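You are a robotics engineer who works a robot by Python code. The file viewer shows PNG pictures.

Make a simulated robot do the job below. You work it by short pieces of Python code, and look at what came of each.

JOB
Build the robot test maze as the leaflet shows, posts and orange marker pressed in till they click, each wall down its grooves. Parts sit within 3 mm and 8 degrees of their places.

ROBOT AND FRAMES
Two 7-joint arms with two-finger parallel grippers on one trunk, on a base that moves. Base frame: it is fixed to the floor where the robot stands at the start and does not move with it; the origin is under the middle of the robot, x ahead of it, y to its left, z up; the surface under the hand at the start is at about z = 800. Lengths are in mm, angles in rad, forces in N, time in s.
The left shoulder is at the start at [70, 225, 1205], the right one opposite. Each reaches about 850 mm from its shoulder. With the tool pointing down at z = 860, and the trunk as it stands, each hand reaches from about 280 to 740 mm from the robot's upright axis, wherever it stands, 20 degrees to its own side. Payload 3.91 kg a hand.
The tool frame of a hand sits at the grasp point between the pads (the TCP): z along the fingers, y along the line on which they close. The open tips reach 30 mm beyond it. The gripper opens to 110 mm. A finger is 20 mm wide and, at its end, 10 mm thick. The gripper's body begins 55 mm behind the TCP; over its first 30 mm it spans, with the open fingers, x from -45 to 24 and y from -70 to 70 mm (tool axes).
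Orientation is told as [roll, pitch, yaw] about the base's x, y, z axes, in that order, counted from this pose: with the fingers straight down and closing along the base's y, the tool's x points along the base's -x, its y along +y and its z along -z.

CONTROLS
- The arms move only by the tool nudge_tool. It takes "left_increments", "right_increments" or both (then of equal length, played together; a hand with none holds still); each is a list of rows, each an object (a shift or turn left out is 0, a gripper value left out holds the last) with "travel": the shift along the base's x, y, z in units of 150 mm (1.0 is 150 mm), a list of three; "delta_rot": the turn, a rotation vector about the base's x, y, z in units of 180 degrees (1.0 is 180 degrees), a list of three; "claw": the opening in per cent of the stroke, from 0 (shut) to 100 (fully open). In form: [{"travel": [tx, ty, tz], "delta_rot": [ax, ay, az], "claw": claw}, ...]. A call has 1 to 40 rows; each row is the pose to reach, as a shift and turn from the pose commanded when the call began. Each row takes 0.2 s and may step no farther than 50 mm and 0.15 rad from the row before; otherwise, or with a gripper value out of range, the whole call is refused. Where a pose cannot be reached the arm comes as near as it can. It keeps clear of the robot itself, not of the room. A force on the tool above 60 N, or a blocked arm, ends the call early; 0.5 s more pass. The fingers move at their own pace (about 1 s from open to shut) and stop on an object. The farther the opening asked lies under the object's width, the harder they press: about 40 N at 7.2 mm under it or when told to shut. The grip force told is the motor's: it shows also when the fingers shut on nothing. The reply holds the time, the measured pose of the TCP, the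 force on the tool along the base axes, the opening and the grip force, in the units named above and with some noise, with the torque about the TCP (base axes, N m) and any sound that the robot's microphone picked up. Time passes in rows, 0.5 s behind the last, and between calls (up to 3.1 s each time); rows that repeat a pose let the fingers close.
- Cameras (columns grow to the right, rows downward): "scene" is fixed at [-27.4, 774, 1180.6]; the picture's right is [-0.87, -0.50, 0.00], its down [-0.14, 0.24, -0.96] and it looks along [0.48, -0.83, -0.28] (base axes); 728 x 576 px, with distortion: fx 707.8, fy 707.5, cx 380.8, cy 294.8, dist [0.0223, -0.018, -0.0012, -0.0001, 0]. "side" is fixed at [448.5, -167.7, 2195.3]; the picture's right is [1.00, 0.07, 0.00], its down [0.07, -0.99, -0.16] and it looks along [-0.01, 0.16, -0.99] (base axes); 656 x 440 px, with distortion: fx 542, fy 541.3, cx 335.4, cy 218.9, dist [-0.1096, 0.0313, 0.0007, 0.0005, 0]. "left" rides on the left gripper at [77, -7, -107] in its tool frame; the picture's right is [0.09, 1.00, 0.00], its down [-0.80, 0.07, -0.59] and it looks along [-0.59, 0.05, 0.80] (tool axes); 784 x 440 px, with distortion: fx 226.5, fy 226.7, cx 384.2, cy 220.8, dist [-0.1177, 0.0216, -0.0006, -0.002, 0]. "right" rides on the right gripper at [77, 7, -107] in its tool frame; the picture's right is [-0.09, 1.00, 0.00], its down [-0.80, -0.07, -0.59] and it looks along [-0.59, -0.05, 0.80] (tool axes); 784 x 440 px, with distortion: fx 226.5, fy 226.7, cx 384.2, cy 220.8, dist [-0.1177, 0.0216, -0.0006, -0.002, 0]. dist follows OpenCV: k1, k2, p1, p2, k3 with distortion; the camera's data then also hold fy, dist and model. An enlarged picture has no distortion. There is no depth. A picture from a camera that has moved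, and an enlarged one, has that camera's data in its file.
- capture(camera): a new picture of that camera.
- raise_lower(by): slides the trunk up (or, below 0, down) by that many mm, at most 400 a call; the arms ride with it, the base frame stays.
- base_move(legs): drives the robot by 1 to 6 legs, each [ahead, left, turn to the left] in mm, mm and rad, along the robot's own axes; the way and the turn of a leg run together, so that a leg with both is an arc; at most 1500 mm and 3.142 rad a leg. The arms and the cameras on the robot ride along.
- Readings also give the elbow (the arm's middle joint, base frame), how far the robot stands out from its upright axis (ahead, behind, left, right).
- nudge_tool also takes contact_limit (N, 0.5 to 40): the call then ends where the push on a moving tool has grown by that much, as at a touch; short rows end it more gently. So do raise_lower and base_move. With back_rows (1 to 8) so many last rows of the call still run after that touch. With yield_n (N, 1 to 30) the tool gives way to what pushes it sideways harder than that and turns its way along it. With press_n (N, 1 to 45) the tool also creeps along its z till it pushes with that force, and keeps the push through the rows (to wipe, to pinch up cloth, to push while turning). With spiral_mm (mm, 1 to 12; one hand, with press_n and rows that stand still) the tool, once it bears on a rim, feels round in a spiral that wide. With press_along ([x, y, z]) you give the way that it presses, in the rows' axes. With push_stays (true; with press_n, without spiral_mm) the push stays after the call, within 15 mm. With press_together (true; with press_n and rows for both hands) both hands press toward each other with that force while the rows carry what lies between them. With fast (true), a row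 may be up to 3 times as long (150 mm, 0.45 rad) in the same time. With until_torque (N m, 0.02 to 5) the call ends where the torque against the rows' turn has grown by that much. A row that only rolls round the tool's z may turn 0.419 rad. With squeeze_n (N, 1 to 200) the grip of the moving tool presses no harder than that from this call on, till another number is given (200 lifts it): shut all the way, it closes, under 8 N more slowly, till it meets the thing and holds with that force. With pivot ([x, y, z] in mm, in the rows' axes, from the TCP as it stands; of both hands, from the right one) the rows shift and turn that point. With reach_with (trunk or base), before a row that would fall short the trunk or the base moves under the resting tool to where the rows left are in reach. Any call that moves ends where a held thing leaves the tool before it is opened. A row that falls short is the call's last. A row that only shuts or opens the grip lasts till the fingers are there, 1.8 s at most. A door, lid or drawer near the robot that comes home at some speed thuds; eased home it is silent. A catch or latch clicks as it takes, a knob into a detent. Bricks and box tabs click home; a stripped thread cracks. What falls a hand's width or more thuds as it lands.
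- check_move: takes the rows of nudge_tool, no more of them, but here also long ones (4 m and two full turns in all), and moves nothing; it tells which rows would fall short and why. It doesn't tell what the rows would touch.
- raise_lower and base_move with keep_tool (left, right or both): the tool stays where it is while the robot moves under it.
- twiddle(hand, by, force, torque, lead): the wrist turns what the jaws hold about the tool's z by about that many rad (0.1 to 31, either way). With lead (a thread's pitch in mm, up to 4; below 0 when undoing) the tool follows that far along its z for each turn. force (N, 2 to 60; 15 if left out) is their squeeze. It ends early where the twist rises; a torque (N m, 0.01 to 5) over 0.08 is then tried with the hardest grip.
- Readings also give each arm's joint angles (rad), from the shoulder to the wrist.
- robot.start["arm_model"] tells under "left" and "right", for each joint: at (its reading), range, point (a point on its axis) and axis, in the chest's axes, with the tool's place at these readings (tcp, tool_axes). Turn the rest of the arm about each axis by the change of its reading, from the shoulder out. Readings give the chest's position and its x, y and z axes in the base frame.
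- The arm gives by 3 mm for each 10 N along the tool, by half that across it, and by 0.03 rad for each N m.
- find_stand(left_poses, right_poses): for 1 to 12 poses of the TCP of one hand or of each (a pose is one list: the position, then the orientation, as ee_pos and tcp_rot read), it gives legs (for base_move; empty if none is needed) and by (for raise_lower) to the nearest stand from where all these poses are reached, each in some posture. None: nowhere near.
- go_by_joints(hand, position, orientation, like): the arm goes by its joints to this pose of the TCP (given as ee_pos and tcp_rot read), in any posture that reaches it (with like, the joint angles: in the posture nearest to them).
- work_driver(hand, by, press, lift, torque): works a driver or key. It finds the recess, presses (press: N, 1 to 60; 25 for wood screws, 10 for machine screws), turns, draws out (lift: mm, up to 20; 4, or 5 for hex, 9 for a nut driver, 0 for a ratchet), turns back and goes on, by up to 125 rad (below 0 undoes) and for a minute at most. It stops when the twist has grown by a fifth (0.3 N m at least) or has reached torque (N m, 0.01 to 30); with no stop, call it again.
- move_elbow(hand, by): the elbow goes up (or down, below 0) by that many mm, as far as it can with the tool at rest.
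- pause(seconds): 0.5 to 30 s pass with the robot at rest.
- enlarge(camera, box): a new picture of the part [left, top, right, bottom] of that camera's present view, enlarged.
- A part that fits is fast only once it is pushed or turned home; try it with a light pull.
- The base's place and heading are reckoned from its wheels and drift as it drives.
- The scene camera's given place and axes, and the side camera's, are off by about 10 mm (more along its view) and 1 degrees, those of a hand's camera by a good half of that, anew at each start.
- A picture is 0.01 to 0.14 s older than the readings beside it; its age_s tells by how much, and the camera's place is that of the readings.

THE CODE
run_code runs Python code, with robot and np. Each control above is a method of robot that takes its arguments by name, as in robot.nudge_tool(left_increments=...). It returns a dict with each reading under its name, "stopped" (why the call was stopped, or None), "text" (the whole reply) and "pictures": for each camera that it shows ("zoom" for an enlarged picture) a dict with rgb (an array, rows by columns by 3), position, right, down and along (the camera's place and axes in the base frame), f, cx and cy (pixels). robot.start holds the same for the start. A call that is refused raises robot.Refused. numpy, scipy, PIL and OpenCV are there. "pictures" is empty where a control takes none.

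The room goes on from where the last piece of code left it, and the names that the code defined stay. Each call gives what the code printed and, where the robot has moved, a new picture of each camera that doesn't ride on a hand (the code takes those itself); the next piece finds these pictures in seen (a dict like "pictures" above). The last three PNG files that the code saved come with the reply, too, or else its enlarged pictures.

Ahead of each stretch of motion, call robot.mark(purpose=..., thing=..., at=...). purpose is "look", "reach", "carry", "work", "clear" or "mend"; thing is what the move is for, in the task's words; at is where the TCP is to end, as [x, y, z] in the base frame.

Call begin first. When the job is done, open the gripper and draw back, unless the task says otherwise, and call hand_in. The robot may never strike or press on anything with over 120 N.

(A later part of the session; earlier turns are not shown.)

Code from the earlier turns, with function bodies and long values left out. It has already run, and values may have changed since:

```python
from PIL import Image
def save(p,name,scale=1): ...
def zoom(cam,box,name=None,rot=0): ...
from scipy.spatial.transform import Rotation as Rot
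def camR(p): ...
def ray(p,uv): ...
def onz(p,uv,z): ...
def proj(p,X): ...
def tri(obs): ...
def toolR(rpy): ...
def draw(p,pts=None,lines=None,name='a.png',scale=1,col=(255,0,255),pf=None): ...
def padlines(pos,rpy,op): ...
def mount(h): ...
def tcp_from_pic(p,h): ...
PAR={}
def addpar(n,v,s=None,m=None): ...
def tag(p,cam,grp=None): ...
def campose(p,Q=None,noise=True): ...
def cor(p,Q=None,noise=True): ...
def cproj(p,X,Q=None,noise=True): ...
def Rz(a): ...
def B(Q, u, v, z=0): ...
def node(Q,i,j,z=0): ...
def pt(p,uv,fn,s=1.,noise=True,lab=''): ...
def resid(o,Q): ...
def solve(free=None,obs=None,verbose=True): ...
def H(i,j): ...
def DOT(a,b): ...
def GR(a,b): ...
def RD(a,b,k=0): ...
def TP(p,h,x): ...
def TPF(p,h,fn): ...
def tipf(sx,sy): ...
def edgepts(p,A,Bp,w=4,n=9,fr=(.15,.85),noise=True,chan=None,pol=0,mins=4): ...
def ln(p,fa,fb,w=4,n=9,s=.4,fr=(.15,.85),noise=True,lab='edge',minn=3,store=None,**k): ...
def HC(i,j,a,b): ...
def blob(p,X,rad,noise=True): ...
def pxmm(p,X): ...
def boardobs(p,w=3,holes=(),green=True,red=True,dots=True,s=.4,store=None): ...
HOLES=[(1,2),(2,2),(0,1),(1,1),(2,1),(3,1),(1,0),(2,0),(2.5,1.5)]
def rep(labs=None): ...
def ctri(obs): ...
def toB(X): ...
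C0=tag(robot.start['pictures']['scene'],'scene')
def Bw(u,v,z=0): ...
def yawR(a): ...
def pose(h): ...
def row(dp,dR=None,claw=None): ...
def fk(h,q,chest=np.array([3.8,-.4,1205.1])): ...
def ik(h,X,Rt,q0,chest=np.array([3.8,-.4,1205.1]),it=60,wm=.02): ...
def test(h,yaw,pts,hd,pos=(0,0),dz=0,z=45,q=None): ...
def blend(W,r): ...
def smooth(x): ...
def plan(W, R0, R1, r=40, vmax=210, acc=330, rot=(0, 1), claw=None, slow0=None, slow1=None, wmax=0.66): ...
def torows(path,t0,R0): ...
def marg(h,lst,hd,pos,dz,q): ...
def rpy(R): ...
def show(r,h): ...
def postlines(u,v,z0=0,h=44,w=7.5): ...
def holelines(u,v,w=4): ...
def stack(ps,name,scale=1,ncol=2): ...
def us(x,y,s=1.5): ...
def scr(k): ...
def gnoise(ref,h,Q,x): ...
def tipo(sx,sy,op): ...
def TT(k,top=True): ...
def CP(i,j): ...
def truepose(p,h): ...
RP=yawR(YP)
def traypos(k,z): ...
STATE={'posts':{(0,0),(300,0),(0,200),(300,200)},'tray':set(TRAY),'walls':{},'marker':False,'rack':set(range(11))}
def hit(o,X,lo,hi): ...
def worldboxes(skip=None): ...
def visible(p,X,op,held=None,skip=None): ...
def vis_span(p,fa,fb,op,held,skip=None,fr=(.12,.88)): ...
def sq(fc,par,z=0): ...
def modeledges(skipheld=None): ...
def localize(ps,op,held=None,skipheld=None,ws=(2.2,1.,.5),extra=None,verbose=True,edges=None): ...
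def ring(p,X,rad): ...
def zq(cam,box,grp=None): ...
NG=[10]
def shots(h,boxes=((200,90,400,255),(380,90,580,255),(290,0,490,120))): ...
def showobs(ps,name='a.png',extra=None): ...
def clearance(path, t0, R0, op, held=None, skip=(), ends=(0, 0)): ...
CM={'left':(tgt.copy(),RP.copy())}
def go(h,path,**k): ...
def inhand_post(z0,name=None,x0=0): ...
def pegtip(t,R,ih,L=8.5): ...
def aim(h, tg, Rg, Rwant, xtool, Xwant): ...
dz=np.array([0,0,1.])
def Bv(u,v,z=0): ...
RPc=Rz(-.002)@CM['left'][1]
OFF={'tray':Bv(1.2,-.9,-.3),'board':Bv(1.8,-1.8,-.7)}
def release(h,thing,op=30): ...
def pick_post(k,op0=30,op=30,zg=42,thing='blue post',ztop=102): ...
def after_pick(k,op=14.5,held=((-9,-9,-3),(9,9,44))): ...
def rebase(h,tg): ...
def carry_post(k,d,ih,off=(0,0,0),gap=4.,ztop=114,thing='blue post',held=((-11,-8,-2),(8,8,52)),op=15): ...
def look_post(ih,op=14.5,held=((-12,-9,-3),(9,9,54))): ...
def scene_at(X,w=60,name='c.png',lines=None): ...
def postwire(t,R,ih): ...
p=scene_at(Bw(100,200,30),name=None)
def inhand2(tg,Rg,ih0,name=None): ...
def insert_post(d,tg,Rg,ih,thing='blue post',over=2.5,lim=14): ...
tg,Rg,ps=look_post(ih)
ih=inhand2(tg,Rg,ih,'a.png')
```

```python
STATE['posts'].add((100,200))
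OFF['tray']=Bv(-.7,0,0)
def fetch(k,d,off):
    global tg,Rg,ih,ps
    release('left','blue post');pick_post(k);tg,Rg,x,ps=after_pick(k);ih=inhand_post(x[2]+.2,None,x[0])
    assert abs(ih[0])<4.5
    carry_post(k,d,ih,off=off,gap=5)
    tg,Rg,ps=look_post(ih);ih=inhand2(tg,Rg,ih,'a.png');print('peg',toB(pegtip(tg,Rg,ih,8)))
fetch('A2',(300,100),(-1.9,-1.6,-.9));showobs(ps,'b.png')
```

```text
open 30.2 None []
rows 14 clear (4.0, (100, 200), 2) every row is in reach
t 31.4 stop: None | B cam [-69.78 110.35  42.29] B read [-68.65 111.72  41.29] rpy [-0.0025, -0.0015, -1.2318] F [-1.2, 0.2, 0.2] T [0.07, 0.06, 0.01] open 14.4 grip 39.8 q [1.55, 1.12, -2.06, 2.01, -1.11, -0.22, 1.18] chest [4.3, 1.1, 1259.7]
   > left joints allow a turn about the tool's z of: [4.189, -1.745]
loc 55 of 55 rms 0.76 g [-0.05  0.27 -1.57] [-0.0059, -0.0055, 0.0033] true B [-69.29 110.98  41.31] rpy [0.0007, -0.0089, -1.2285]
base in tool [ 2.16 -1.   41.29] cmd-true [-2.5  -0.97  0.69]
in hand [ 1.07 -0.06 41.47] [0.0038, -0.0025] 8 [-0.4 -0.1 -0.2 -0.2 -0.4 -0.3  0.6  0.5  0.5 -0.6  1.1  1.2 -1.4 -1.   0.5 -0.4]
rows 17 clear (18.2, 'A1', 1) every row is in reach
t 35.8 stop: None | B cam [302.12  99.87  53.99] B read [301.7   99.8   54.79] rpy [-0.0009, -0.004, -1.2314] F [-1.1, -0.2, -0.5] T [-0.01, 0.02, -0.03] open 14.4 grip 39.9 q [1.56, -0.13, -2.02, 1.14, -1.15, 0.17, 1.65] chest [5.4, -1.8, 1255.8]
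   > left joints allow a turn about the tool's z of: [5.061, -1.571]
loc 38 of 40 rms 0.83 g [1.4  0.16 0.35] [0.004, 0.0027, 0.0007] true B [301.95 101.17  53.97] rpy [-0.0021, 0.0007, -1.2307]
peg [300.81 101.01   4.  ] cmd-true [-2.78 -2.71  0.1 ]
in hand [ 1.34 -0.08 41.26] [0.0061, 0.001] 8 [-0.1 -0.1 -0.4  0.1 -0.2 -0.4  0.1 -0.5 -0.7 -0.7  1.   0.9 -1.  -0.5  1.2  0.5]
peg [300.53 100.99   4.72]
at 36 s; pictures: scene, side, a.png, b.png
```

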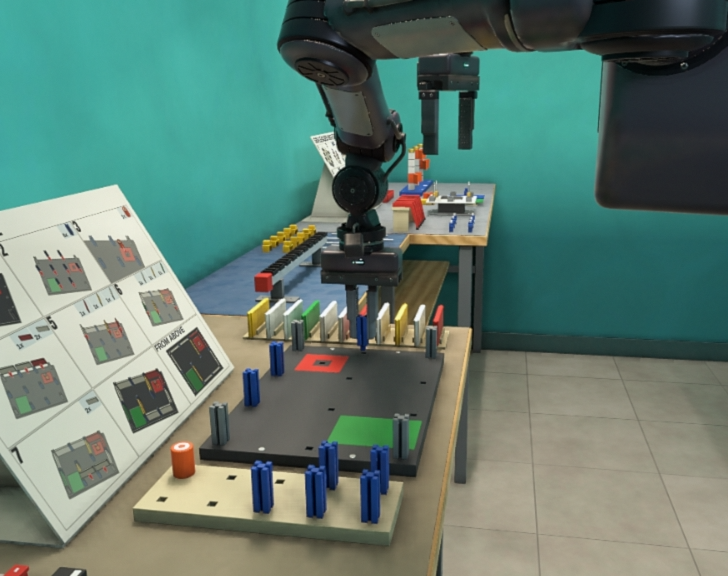

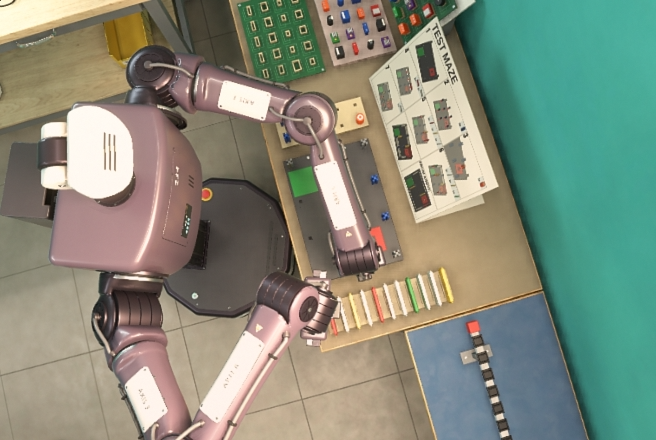

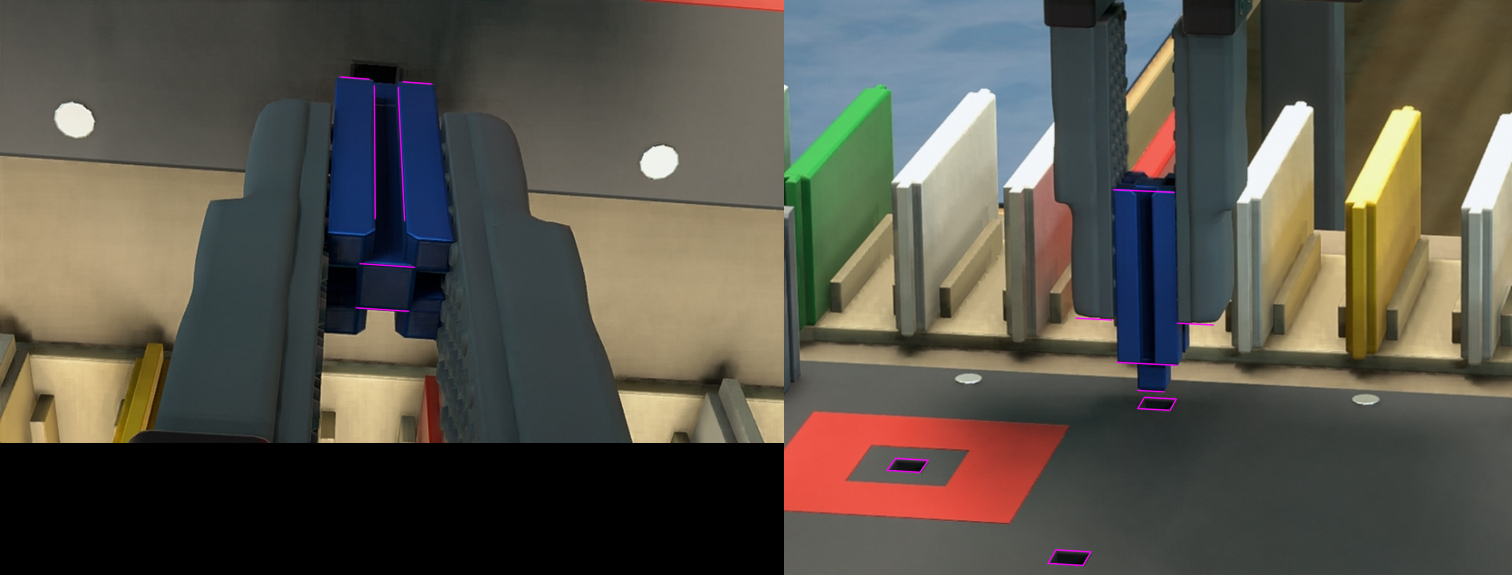

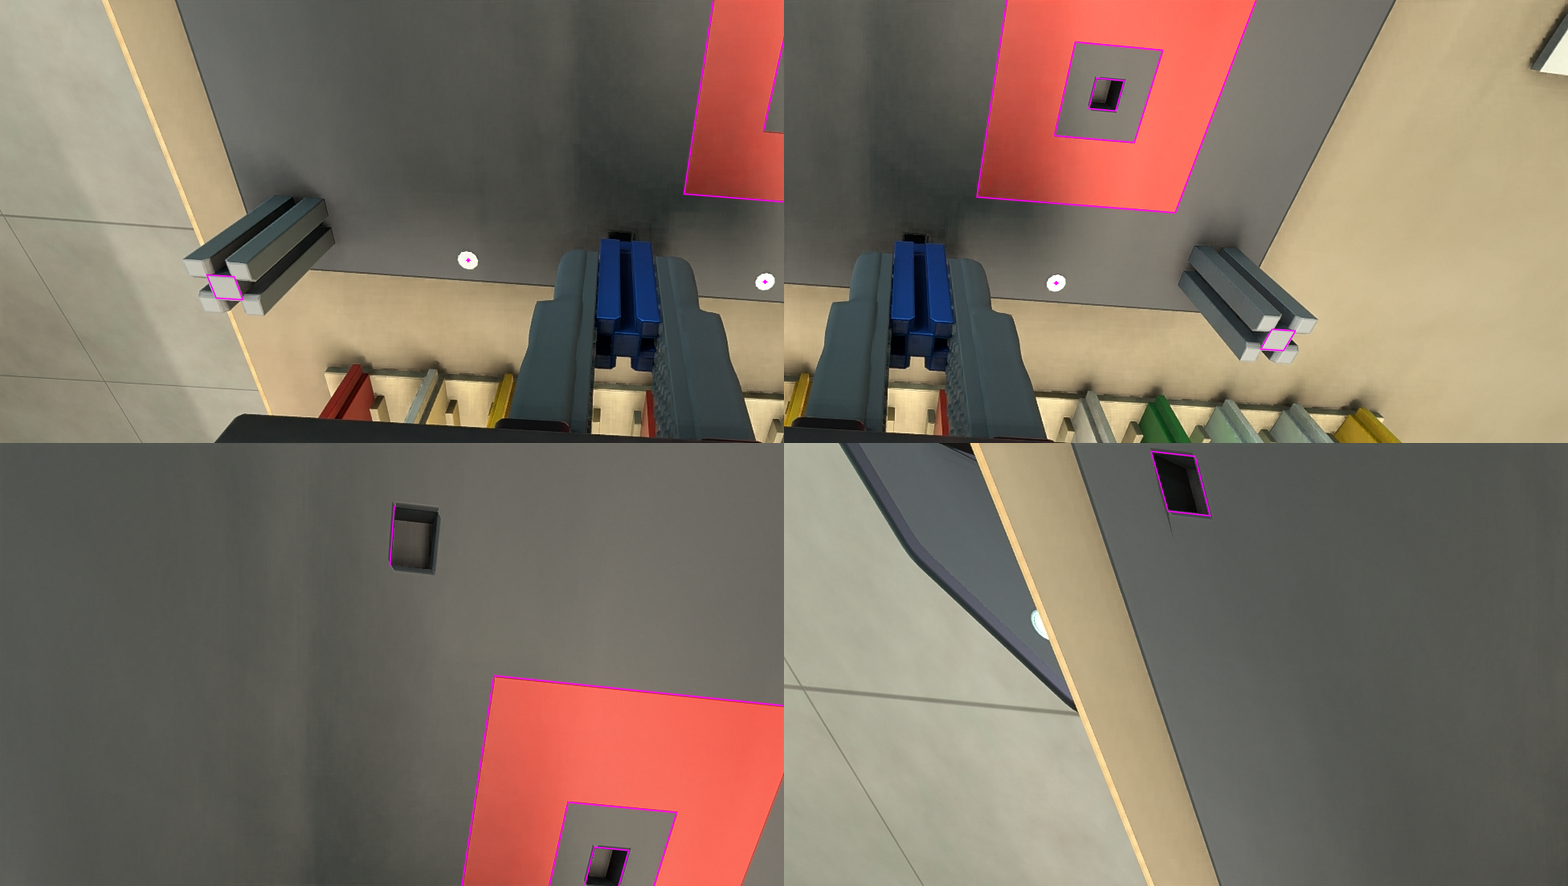

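```python
def seat(d,thing='blue post'):
    global tg,Rg,ih,ps
    r=insert_post(d,tg,Rg,ih,thing)
    tg,Rg,ps=look_post(ih);b=toB(pegtip(tg,Rg,ih,0));print('base',b)
    ok='snap' in r['text'] and r['stopped'] is None and r['left_wrist_force'][2]<-1.5 and abs(b[2])<.9
    assert ok,'not seated'
    STATE['posts'].add(d)
seat((300,100))
OFF['tray']=Bv(-.7,-.5,0)
fetch('B2',(200,100),(-2.3,-2.1,-.4))
```

```text
t 38.2 stop: None | B cam [301.25  98.31  41.06] B read [301.78  99.14  41.09] rpy [0.0044, -0.0006, -1.2323] F [4.1, -0.6, -4.8] T [0.03, -0.11, -0.04] open 14.4 grip 39.7 q [1.53, -0.13, -2.03, 1.13, -1.14, 0.14, 1.64] chest [6.8, -1.7, 1254.0]
   > left joints allow a turn about the tool's z of: [5.061, -1.571]
   > heard: snap
loc 36 of 37 rms 0.86 g [1.77 0.25 0.11] [0.0009, 0.0016, 0.0014] true B [301.46 100.05  41.06] rpy [0.0032, 0.0008, -1.231]
peg [300.04 100.13  -8.69] cmd-true [-2.82 -2.57  2.79]
base [300.09 100.1   -0.19]
open 30.3 None []
rows 18 clear (4.0, (300, 100), 1) every row is in reach
t 45.2 stop: None | B cam [-117.4   111.38   43.46] B read [-117.92  110.56   42.69] rpy [-0.0061, -0.0014, -1.2318] F [-0.8, 3.2, 0.4] T [0.11, 0.05, 0.0] open 14.3 grip 40.3 q [1.66, 1.27, -2.16, 2.04, -1.1, -0.19, 1.05] chest [3.8, 1.3, 1252.9]
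   > left joints allow a turn about the tool's z of: [4.014, -1.92]
loc 30 of 30 rms 0.33 g [-1.25  0.26 -1.44] [-0.0005, -0.0006, 0.0009] true B [-117.99  110.41   42.08] rpy [-0.0057, -0.0021, -1.2309]
base in tool [ 1.19 -0.22 42.08] cmd-true [-1.8  -0.95 -0.08]
in hand [ 0.18 -0.04 42.34] [0.0092, 0.0009] 8 [-0.1 -0.1 -0.1 -0.  -0.3 -0.5  0.5  0.6 -3.9 -3.8  2.9  3.1 -0.7 -0.6  0.8  0.9]
rows 16 clear (17.6, 'B1', 0) every row is in reach
t 49.5 stop: None | B cam [198.21  98.03  57.59] B read [198.55  99.45  58.09] rpy [-0.0054, -0.0005, -1.2338] F [0.5, -1.0, 0.2] T [0.0, -0.01, 0.0] open 14.3 grip 40.3 q [1.58, 0.24, -1.97, 1.57, -1.17, 0.01, 1.68] chest [4.5, -1.6, 1253.9]
   > left joints allow a turn about the tool's z of: [5.061, -1.396]
loc 21 of 21 rms 0.66 g [ 1.76  0.3  -0.88] [-0.0042, 0.0029, 0.0006] true B [198.84  99.38  56.91] rpy [-0.0096, -0.0035, -1.2333]
peg [198.75  98.86   6.08] cmd-true [-0.96 -1.44 -1.48]
in hand [ 0.3  -0.06 42.22] [0.0095, 0.0007] 8 [ 0.3 -0.4 -0.1  0.1 -0.5 -0.5 -0.7 -0.2 -0.7 -0.6  0.9  1.  -0.9 -0.6  0.9  0.7]
peg [198.63  98.84   6.7 ]
at 50 s; pictures: scene, side, a.png
```

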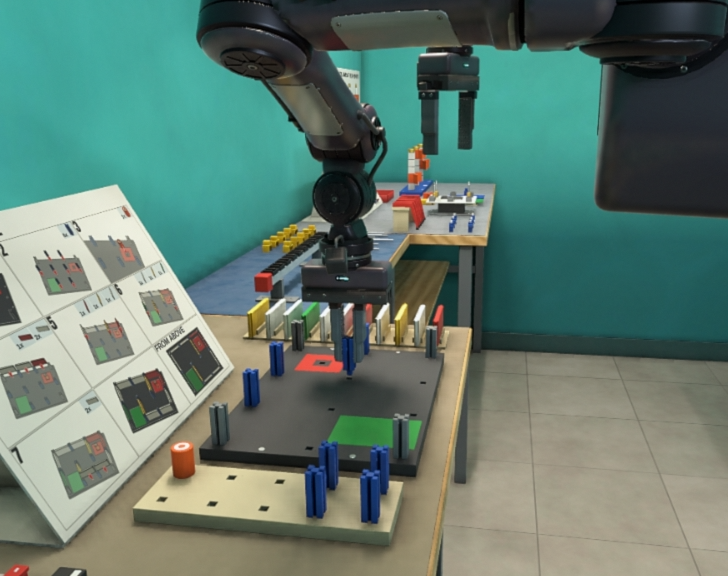

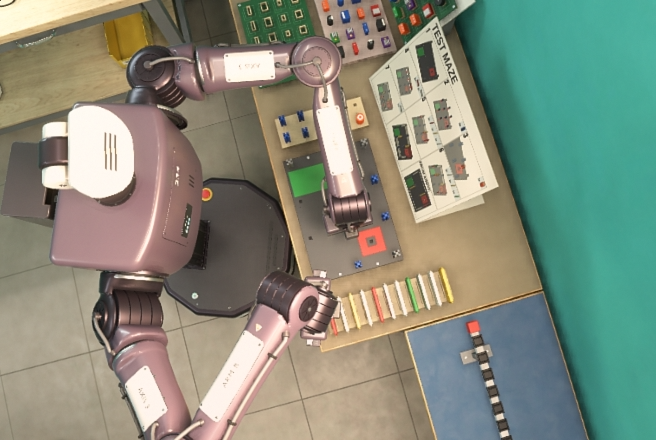

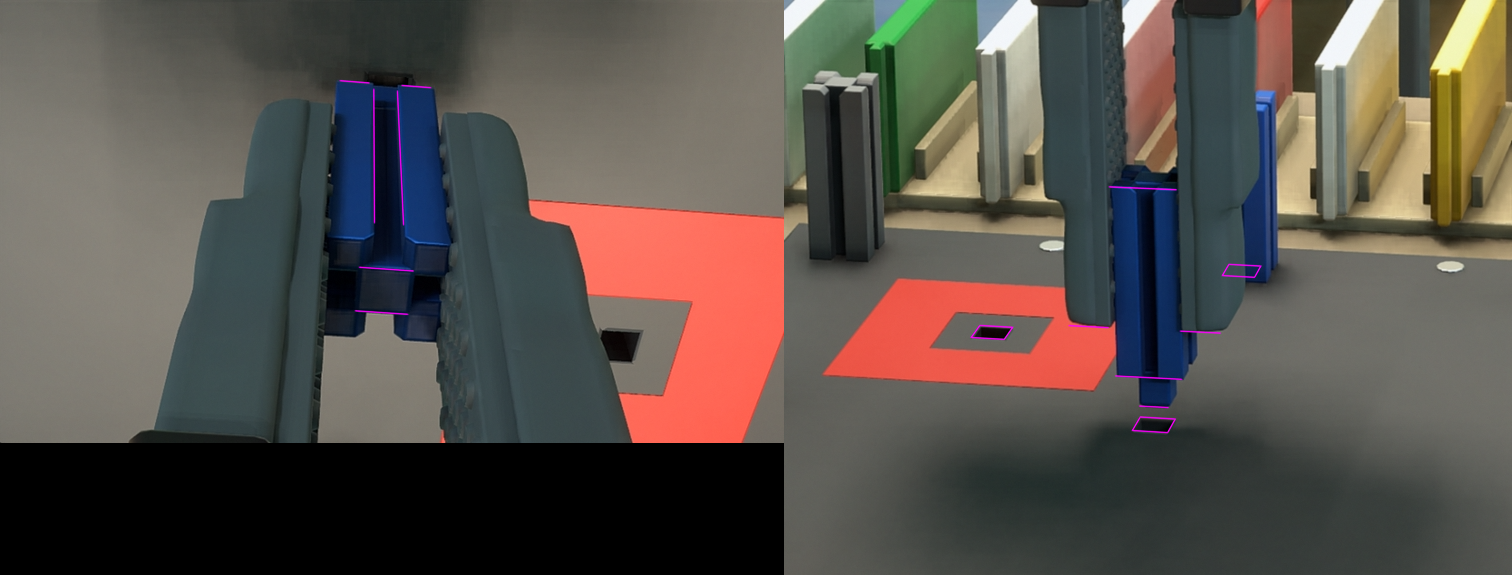

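```python
seat((200,100))
OFF['tray']=Bv(-1.3,-.8,0)
fetch('A1',(100,100),(-1.5,-1.4,-1.))
```

```text
t 51.9 stop: None | B cam [198.47  99.56  42.74] B read [200.69  99.21  42.49] rpy [-0.0036, -0.001, -1.232] F [-1.2, 2.3, -5.8] T [-0.02, -0.05, 0.01] open 14.3 grip 40.0 q [1.56, 0.21, -2.0, 1.54, -1.14, 0.0, 1.67] chest [5.8, -0.2, 1251.6]
   > left joints allow a turn about the tool's z of: [5.061, -1.396]
   > heard: snap
loc 19 of 20 rms 0.81 g [ 1.71 -1.2  -0.6 ] [-0.0018, 0.0018, -0.0004] true B [200.29 100.49  42.21] rpy [-0.0059, -0.0021, -1.2324]
peg [200.02 100.13  -8.51] cmd-true [-1.05 -1.39  1.03]
base [200.08 100.18  -0.01]
open 30.1 None []
rows 15 clear (5.2, (200, 100), 2) every row is in reach
t 57.0 stop: None | B cam [-71.87  59.62  42.15] B read [-71.56  59.97  41.39] rpy [-0.0017, -0.0036, -1.2334] F [2.8, 1.2, 0.4] T [0.0, -0.08, -0.02] open 14.6 grip 40.1 q [1.62, 1.17, -2.16, 2.19, -1.1, -0.29, 1.28] chest [4.1, 0.6, 1252.5]
   > left joints allow a turn about the tool's z of: [4.363, -1.745]
loc 55 of 55 rms 0.81 g [-0.76  0.26 -1.01] [-0.005, -0.0036, 0.0012] true B [-71.76  59.26  41.6 ] rpy [0.0, -0.0094, -1.2323]
base in tool [-0.33  0.81 41.61] cmd-true [-0.57  0.01  0.4 ]
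in hand [-1.01 -0.11 42.07] [0.0162, -0.0009] 8 [ 0.1  0.1  0.1  0.   0.6  0.6 -0.7 -0.7 -3.6 -3.7  2.7  2.8  0.4  1.4 -1.  -0.1]
rows 14 clear (17.5, 'A0', 1) every row is in reach
t 60.3 stop: None | B cam [ 98.69 101.43  54.27] B read [ 99.69 100.42  55.09] rpy [-0.0022, -0.0012, -1.2337] F [-0.1, -0.5, 0.7] T [0.05, -0.02, 0.0] open 14.6 grip 40.1 q [1.59, 0.56, -1.99, 1.84, -1.17, -0.1, 1.6] chest [4.5, -1.2, 1250.3]
   > left joints allow a turn about the tool's z of: [4.712, -1.396]
loc 21 of 22 rms 0.55 g [ 0.23  0.4  -0.05] [-0.0053, 0.0014, 0.0002] true B [ 98.87 101.45  54.54] rpy [-0.0053, -0.0058, -1.2335]
peg [100.04 101.06   3.98] cmd-true [-1.38 -2.74  0.03]
in hand [-0.44  0.01 41.09] [0.0075, -0.0003] 8 [ 0.6 -0.   0.2  0.3 -0.5 -0.5 -0.8 -0.1 -0.6 -0.5  0.9  0.6 -0.6 -0.9  0.9  0.5]
peg [ 99.53 101.2    5.46]
at 60 s; pictures: scene, side, a.png
```

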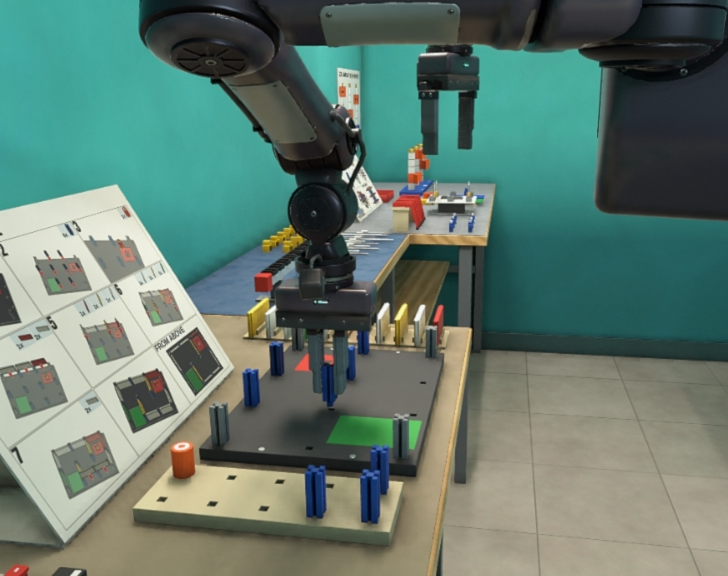

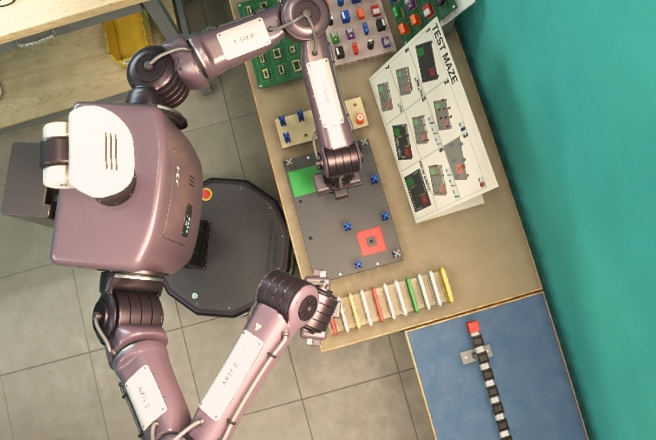

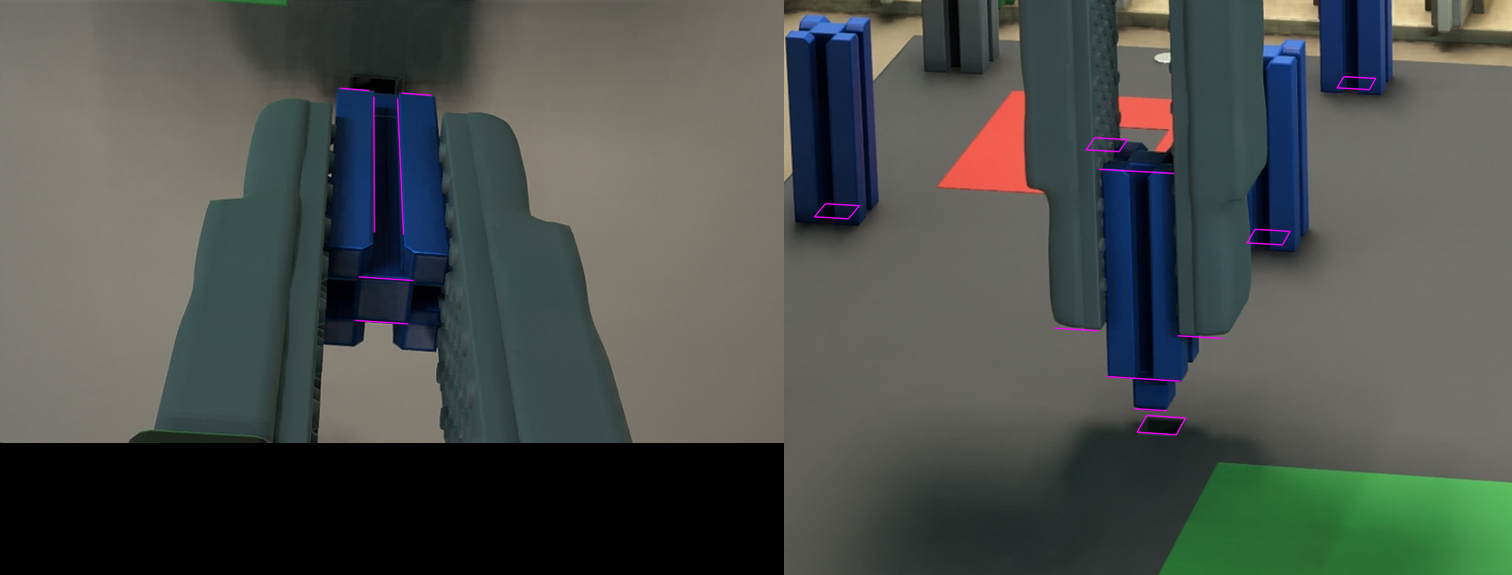

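```python
def carry_post(k,d,ih,off=(0,0,0),gap=4.,thing='blue post',held=((-11,-8,-2),(9,8,53)),op=15,ztops=(84,94,104,114,122),need=14):
    t0,R0=CM['left'];dest=Bw(*d,ih[2]+8.5+gap)-RP@np.array([ih[0],ih[1],0])+Bv(*off)
    STATE['tray'].discard(k)
    for ztop in ztops:
        zt=Bw(0,0,ztop)[2];path=plan([t0,[*t0[:2],zt],[*dest[:2],zt],dest],R0,RPc,r=min(48,ztop-42-16),slow0=(11,55),slow1=(8,50))
        c=clearance(path,t0,R0,op,held)
        if c[0]>need: break
    ck=robot.check_move(left_increments=torows(path,t0,R0))['text'];print('rows',len(path),'ztop',ztop,'clear',c,ck)
    assert c[0]>6 and ck.startswith('every')
    robot.mark(purpose='carry',thing=thing,at=[float(x) for x in Bw(*d,ih[2])])
    r=go('left',path);show(r,'left');assert r['stopped'] is None;return r
seat((100,100))
OFF['tray']=Bv(-.8,-.3,0)
fetch('B1',(0,100),(-1.2,-1.4,-.5))
```

```text
t 62.6 stop: None | B cam [98.2  98.97 40.91] B read [98.28 99.76 41.59] rpy [-0.0002, -0.0041, -1.2321] F [4.9, -0.9, -6.8] T [0.0, -0.05, 0.04] open 14.6 grip 40.3 q [1.56, 0.56, -2.0, 1.83, -1.15, -0.12, 1.59] chest [6.4, -0.1, 1251.2]
   > left joints allow a turn about the tool's z of: [4.712, -1.396]
   > heard: snap
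loc 20 of 21 rms 0.71 g [ 1.85 -0.03  0.13] [-0.0038, 0.0034, 0.0006] true B [ 99.11 100.27  41.2 ] rpy [-0.0047, -0.0066, -1.2314]
peg [ 99.81 100.04  -8.38] cmd-true [-1.15 -2.76  2.41]
base [ 99.82 100.08   0.12]
open 30.3 None []
rows 14 clear (3.6, (100, 100), 2) every row is in reach
t 68.6 stop: None | B cam [-118.29   60.67   41.38] B read [-117.1    61.83   42.69] rpy [-0.0062, -0.0018, -1.2354] F [-0.3, 0.9, -0.6] T [0.03, 0.01, 0.0] open 14.3 grip 40.2 q [1.56, 1.36, -2.1, 2.19, -1.12, -0.3, 1.09] chest [4.0, -0.1, 1253.4]
   > left joints allow a turn about the tool's z of: [4.014, -1.92]
loc 34 of 34 rms 0.27 g [ 0.38 -0.21  0.33] [-0.0029, -0.0008, 0.0022] true B [-117.66   61.1    41.94] rpy [-0.0065, -0.0047, -1.2332]
base in tool [ 1.56 -0.82 41.94] cmd-true [-2.17 -1.38  0.06]
in hand [ 0.54 -0.02 42.33] [0.0161, 0.0006] 8 [-0.2 -0.2 -0.2 -0.2  0.6  0.7 -0.8 -0.7 -3.7 -3.6  2.9  3.2 -1.  -0.5  0.8  1. ]
rows 11 ztop 84 clear (17.9, 'B0', 0) every row is in reach
t 71.0 stop: None | B cam [ 1.27 99.4  55.07] B read [ 1.9  99.32 56.29] rpy [0.0016, -0.0062, -1.2338] F [0.7, 0.0, -0.1] T [0.01, -0.01, 0.03] open 14.3 grip 39.9 q [1.6, 0.9, -2.03, 2.03, -1.16, -0.18, 1.42] chest [3.8, 1.2, 1252.7]
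   > left joints allow a turn about the tool's z of: [4.538, -1.571]
loc 37 of 37 rms 0.71 g [-0.37 -0.15  0.2 ] [-0.0024, -0.0007, 0.0017] true B [ 1.55 99.12 55.48] rpy [0.0015, -0.0087, -1.2321]
peg [ 1.32 99.19  4.65] cmd-true [-2.21 -0.51 -0.15]
in hand [ 0.85 -0.07 41.65] [0.0071, 0.0006] 8 [ 0.7 -0.4  0.   0.1 -0.8 -0.8 -1.3 -0.3 -0.7 -0.5  0.7  0.9 -0.6 -0.8  0.8  0.7]
peg [ 1.07 99.14  5.82]
at 71 s; pictures: scene, side, a.png
```

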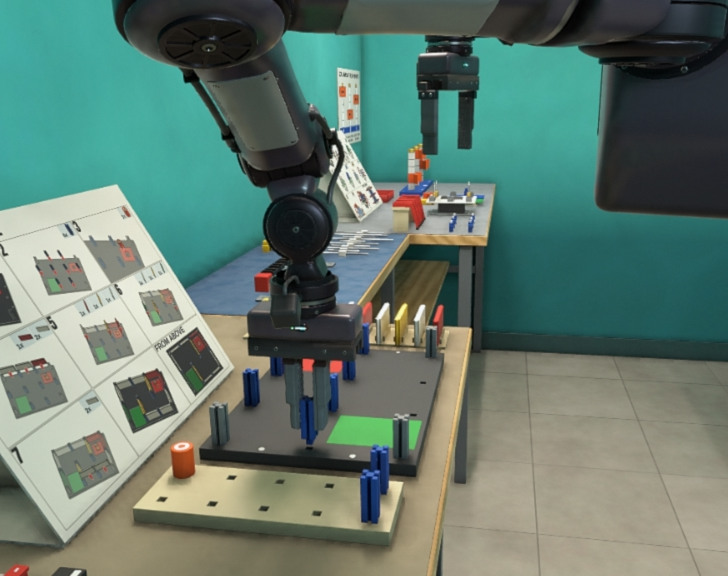

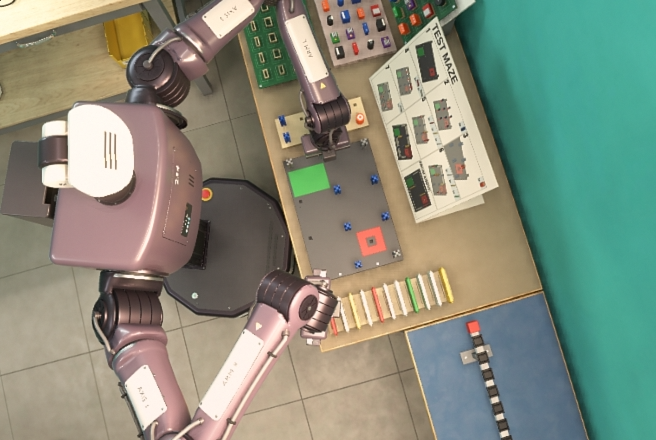

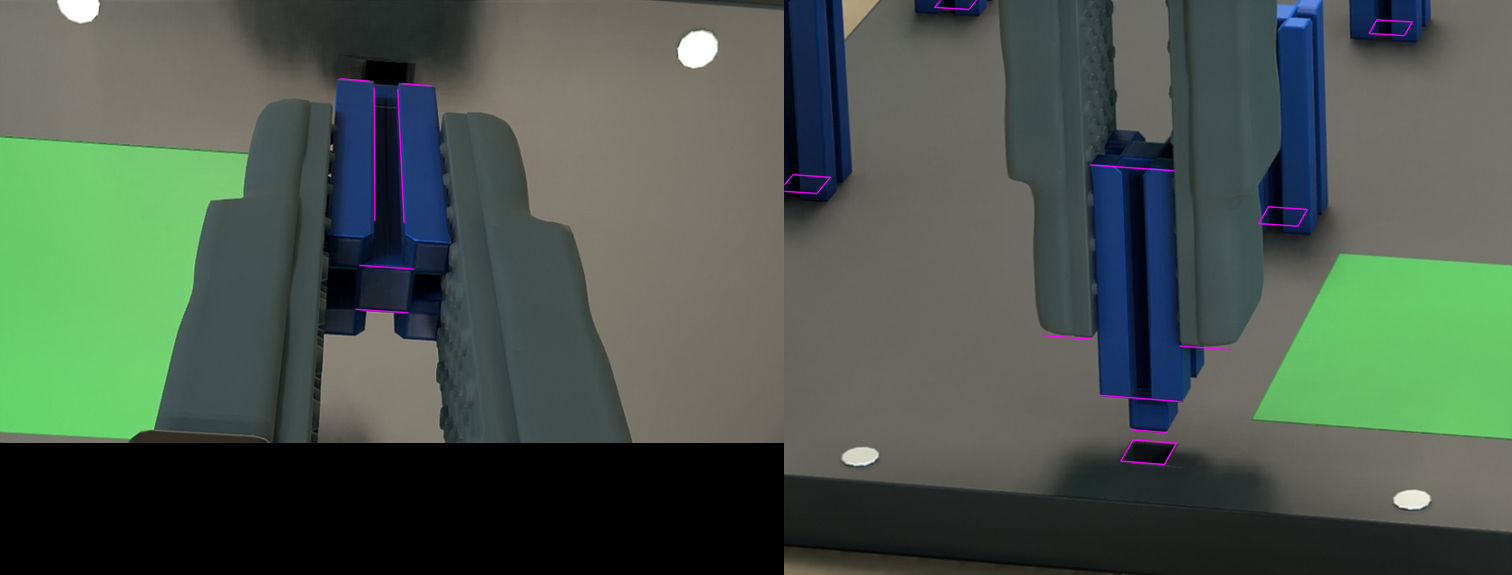

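```python
def pick_post(k,op0=30,op=30,zg=42,thing='blue post'):
    t0,R0=CM['left'];tgt=traypos(k,zg)+OFF['tray']
    for ztop,rr in((102,36),(104,32),(108,32),(112,32)):
        zt=Bw(0,0,ztop)[2];path=plan([t0,[*t0[:2],zt],[*tgt[:2],zt],tgt],R0,RPc,r=rr,claw=(op0,op,.2,.7),slow1=(25,90))
        c=clearance(path,t0,R0,op0)
        if c[0]>3.4: break
    path+=[(tgt,RPc,0)];ck=robot.check_move(left_increments=torows(path,t0,R0))['text']
    print('rows',len(path),ztop,'clear',c,ck);assert c[0]>2.5 and ck.startswith('every')
    robot.mark(purpose='reach',thing=thing,at=[float(x) for x in traypos(k,zg)])
    r=go('left',path);show(r,'left');assert r['stopped'] is None
    return r
seat((0,100))
OFF['tray']=Bv(-1.2,-.5,0)
fetch('A0',(200,0),(-1.5,-1.5,-.5))
```

```text
t 72.9 stop: stopped in row 7 (left hand): the force on the tool changed by as much as was asked; the commanded pose now lies on the row's line, as far along as the tool got | B cam [  1.07 100.36  48.82] B read [  0.79 100.99  48.69] rpy [0.0006, -0.0055, -1.2343] F [-0.4, -0.1, -0.3] T [0.03, 0.07, -0.03] open 14.3 grip 40.1 q [1.58, 0.9, -2.03, 2.01, -1.14, -0.19, 1.41] chest [4.1, -0.2, 1252.6]
   > left joints allow a turn about the tool's z of: [4.538, -1.571]
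   > stopped in row 7 (left hand): the force on the tool changed by as much as was asked; the commanded pose now lies on the row's line, as far along as the tool got
loc 37 of 37 rms 0.78 g [-0.43  0.53 -0.67] [-0.0027, -0.0012, 0.0017] true B [  0.72 100.29  48.37] rpy [0.0009, -0.0084, -1.2326]
peg [  0.23 100.27  -1.78] cmd-true [-2.46 -0.81 -4.37]
base [  0.22 100.26   6.72]
Traceback (most recent call last):
  File "code41", line 13, in <module>
    seat((0,100))
    ~~~~^^^^^^^^^
  File "code38", line 7, in seat
    assert ok,'not seated'
           ^^
AssertionError: not seated
at 73 s; pictures: scene, side, 234_zoom.png, 235_zoom.png, 236_zoom.png
```

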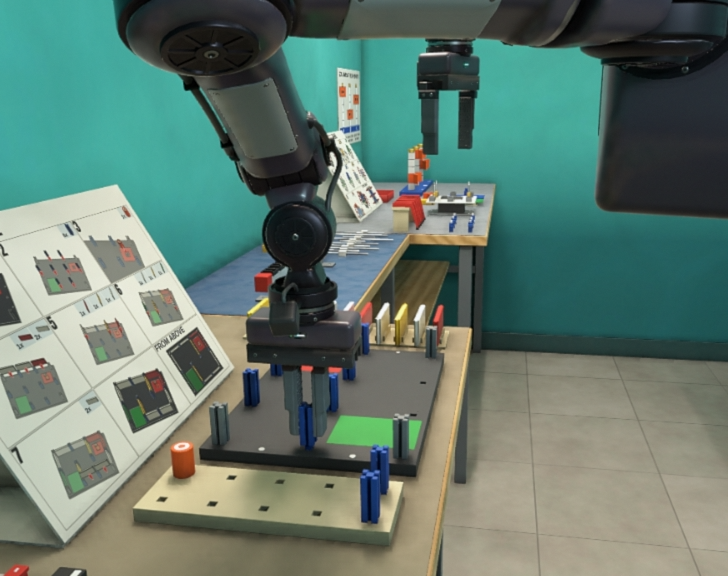

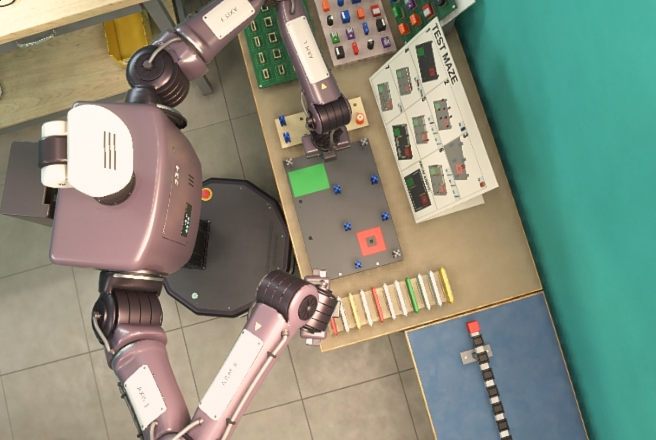

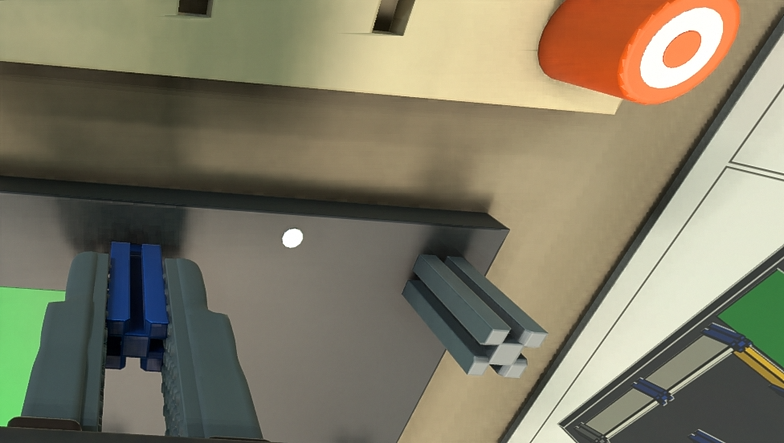

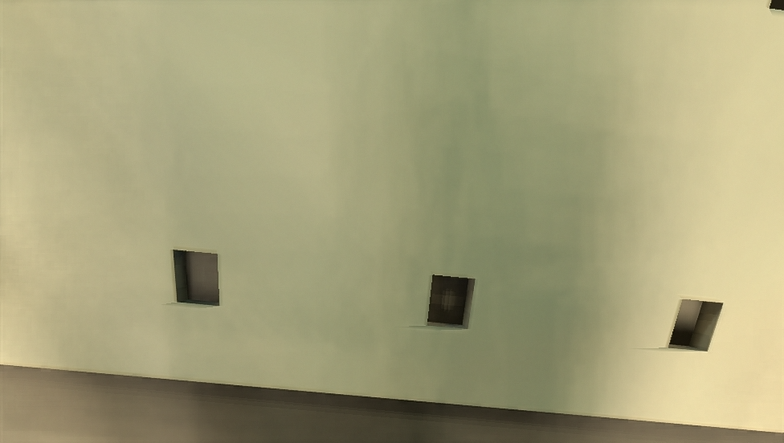

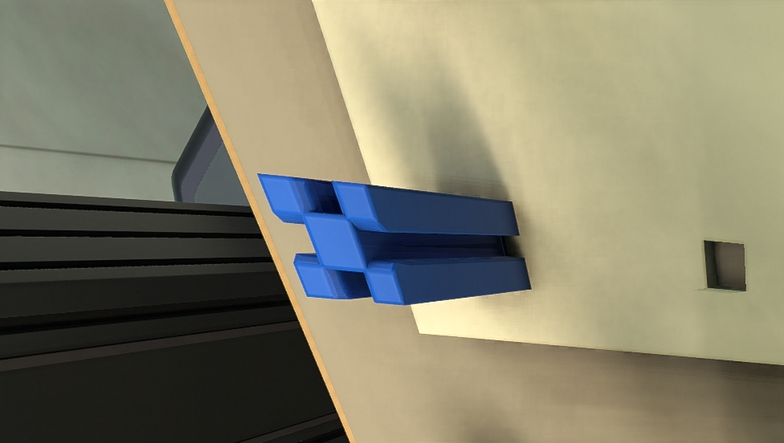

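```python
CM['left']=(np.array([*CM['left'][0][:2],tg[2]-.15]),CM['left'][1])
ih=inhand2(tg,Rg,ih,'a.png');print('peg',toB(pegtip(tg,Rg,ih,8)))
p=scene_at(Bw(0,100,8),w=30,name='b.png',lines=holelines(0,100))
```

```text
in hand [ 0.85 -0.08 41.76] [0.0087, 0.0013] 8 [-0.3 -0.2 -0.3 -0.2 -0.6 -0.6 -1.2 -0.1 -0.7 -0.6  0.8  0.9 -0.5 -0.8  0.9  0.6]
peg [  0.22 100.26  -1.39]
at 73 s; pictures: a.png, b.png
```

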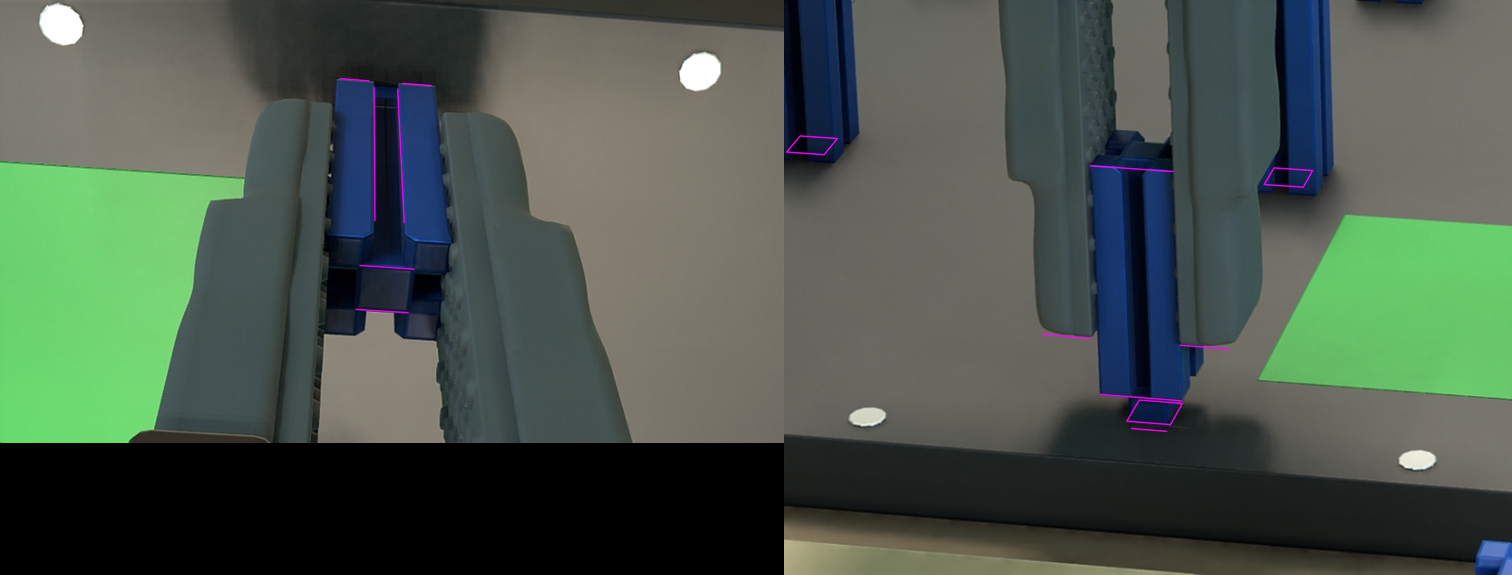

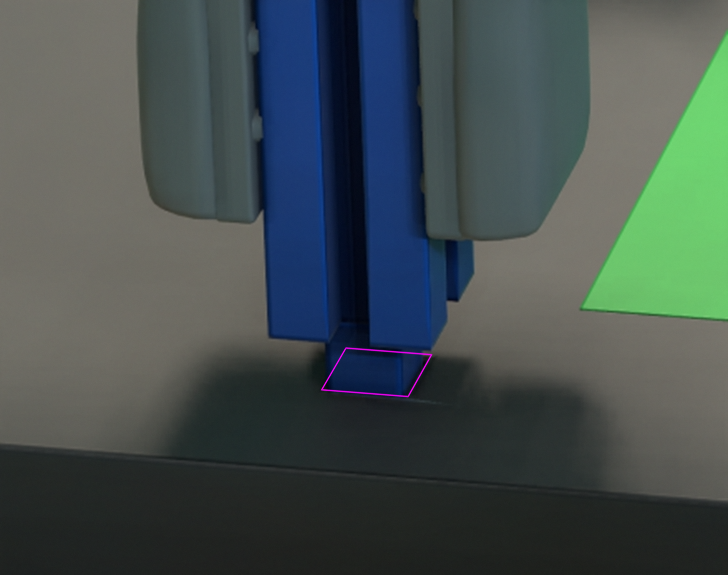

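```python
t0,R0=CM['left'];t1=t0+Bv(-.4,-.5,0);d0=-1.39
zs=[-1.6,-3.3,-5.6,-8,-10.5,-10.5,-5.5,-5.5,-5.5]
robot.mark(purpose='work',thing='blue post',at=[float(x) for x in Bw(0,100,41.8)])
r=go('left',[(t1+dz*(z-d0),R0,None) for z in zs],contact_limit=16);show(r,'left')
tg,Rg,ps=look_post(ih);print('base',toB(pegtip(tg,Rg,ih,0)))
p=scene_at(Bw(0,100,8),w=30,name='b.png')
```

```text
t 74.8 stop: None | B cam [ 0.61 99.63 41.25] B read [  1.12 101.3   42.59] rpy [0.0024, -0.0031, -1.2348] F [1.9, 1.3, -7.6] T [0.03, -0.02, 0.02] open 14.3 grip 39.5 q [1.56, 0.89, -2.03, 2.0, -1.14, -0.2, 1.41] chest [4.7, 0.6, 1252.8]
   > left joints allow a turn about the tool's z of: [4.538, -1.571]
   > heard: snap
loc 38 of 38 rms 0.87 g [0.2  0.28 0.29] [-0.0026, 0.0003, 0.0029] true B [  0.65 100.01  41.71] rpy [0.0013, -0.0055, -1.232]
peg [ -0.   100.    -8.55] cmd-true [-2.78 -1.03  2.4 ]
base [ 0.02 99.99 -0.05]
at 75 s; pictures: scene, side, b.png
```

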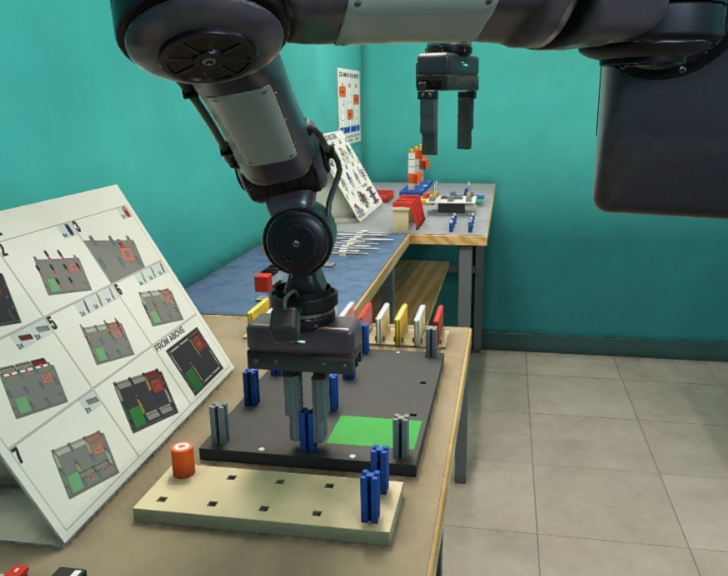

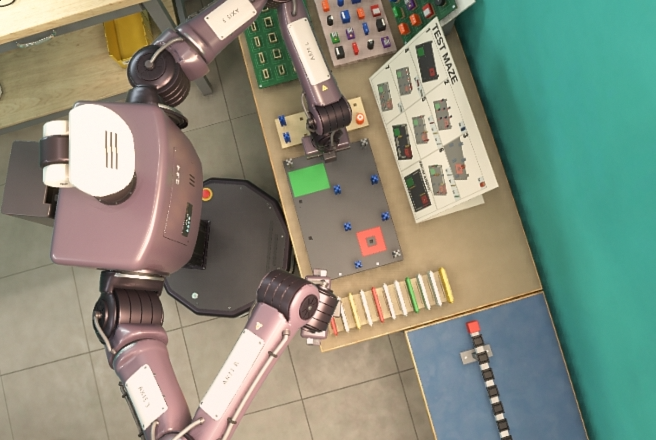

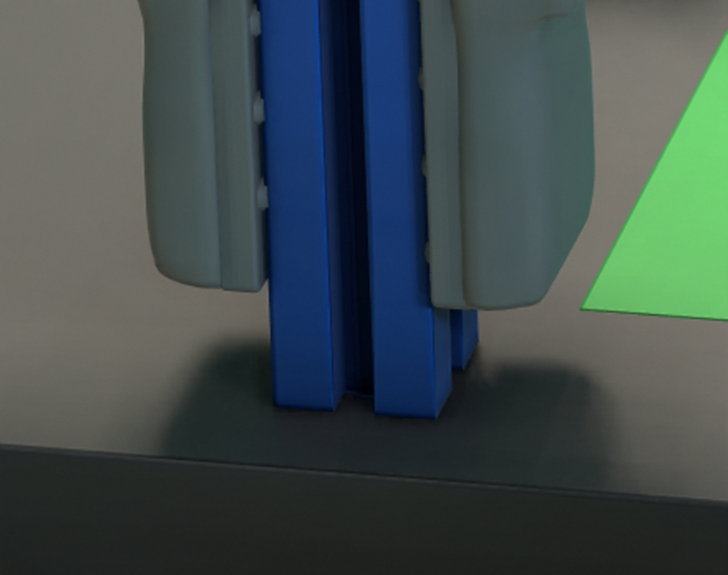

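```python
STATE['posts'].add((0,100))
def insert_post(d,tg,Rg,ih,thing='blue post',over=2.5,lim=16):
    xt=ih[:3]+np.array([ih[3]*8,0,8]);t0,R0=CM['left'];peg=toB(tg+Rg@xt)
    Rw=Rg if abs(ih[3])<.02 else Rg@Rot.from_rotvec([0,-ih[3]*.8,0]).as_matrix()
    t1,R1=aim('left',tg,Rg,Rw,xt,Bw(*d,0));top=min(peg[2]-.5,2.)
    zs=[top,-.5,-3,-5.5,-8,-8-over,-8-over,-5.8,-5.8,-5.8]
    if np.linalg.norm(peg[:2]-d)>1.: zs=[(peg[2]+top)/2]+zs
    robot.mark(purpose='work',thing=thing,at=[float(x) for x in Bw(*d,0)-Rg@ih[:3]])
    r=go('left',[(t1+dz*z,R1,None) for z in zs],contact_limit=lim);show(r,'left');return r
OFF['tray']=Bv(-1.5,-.5,0)
fetch('A0',(200,0),(-1.8,-1.5,-.5))
```

```text
open 30.7 None []
rows 13 102 clear (4.0, (0, 100), 2) every row is in reach
t 79.8 stop: None | B cam [-69.35  10.74  43.91] B read [-69.86  10.72  43.99] rpy [-0.0044, -0.0007, -1.2349] F [-1.2, -0.2, 0.3] T [0.03, 0.03, 0.01] open 14.5 grip 40.0 q [1.5, 1.21, -2.09, 2.32, -1.13, -0.4, 1.36] chest [4.3, 1.5, 1253.3]
   > left joints allow a turn about the tool's z of: [4.363, -1.571]
loc 48 of 48 rms 0.76 g [-0.37  1.14 -1.32] [-0.0054, -0.0033, 0.0021] true B [-69.9   11.08  43.07] rpy [-0.003, -0.0068, -1.2327]
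base in tool [ 1.36 -0.82 43.07] cmd-true [-2.57 -1.44 -1.07]
in hand [ 1.1  -0.21 43.43] [0.0137, -0.001] 8 [ 0.1  0.   0.1  0.   0.6  0.6 -0.8 -0.8 -1.2  0.4  0.5  0.6  1.4  1.  -0.8 -1.5]
rows 15 ztop 114 clear (14.9, (0, 0), 6) every row is in reach
t 84.0 stop: None | B cam [203.18  -1.08  55.85] B read [204.68  -1.21  56.09] rpy [-0.0026, -0.005, -1.2349] F [0.1, -0.9, 0.6] T [0.01, 0.01, -0.01] open 14.5 grip 40.1 q [1.59, 0.14, -1.98, 1.81, -1.16, -0.08, 1.98] chest [5.5, -1.1, 1251.7]
   > left joints allow a turn about the tool's z of: [4.363, -1.047]
loc 18 of 18 rms 0.64 g [0.16 0.72 0.88] [0.0003, -0.0014, -0.0048] true B [202.6   -0.91  56.76] rpy [-0.0012, -0.0051, -1.2397]
peg [201.65  -1.16   4.82] cmd-true [-3.3  -0.38 -0.33]
in hand [ 1.11 -0.02 43.5 ] [0.0097, 0.0004] 8 [ 0.2 -0.1 -0.1  0.2 -0.2 -0.3  0.1 -0.5 -0.8 -0.8  1.1  1.1 -1.  -0.6  1.1  0.6]
peg [201.68  -0.97   5.25]
at 84 s; pictures: scene, side, a.png
```

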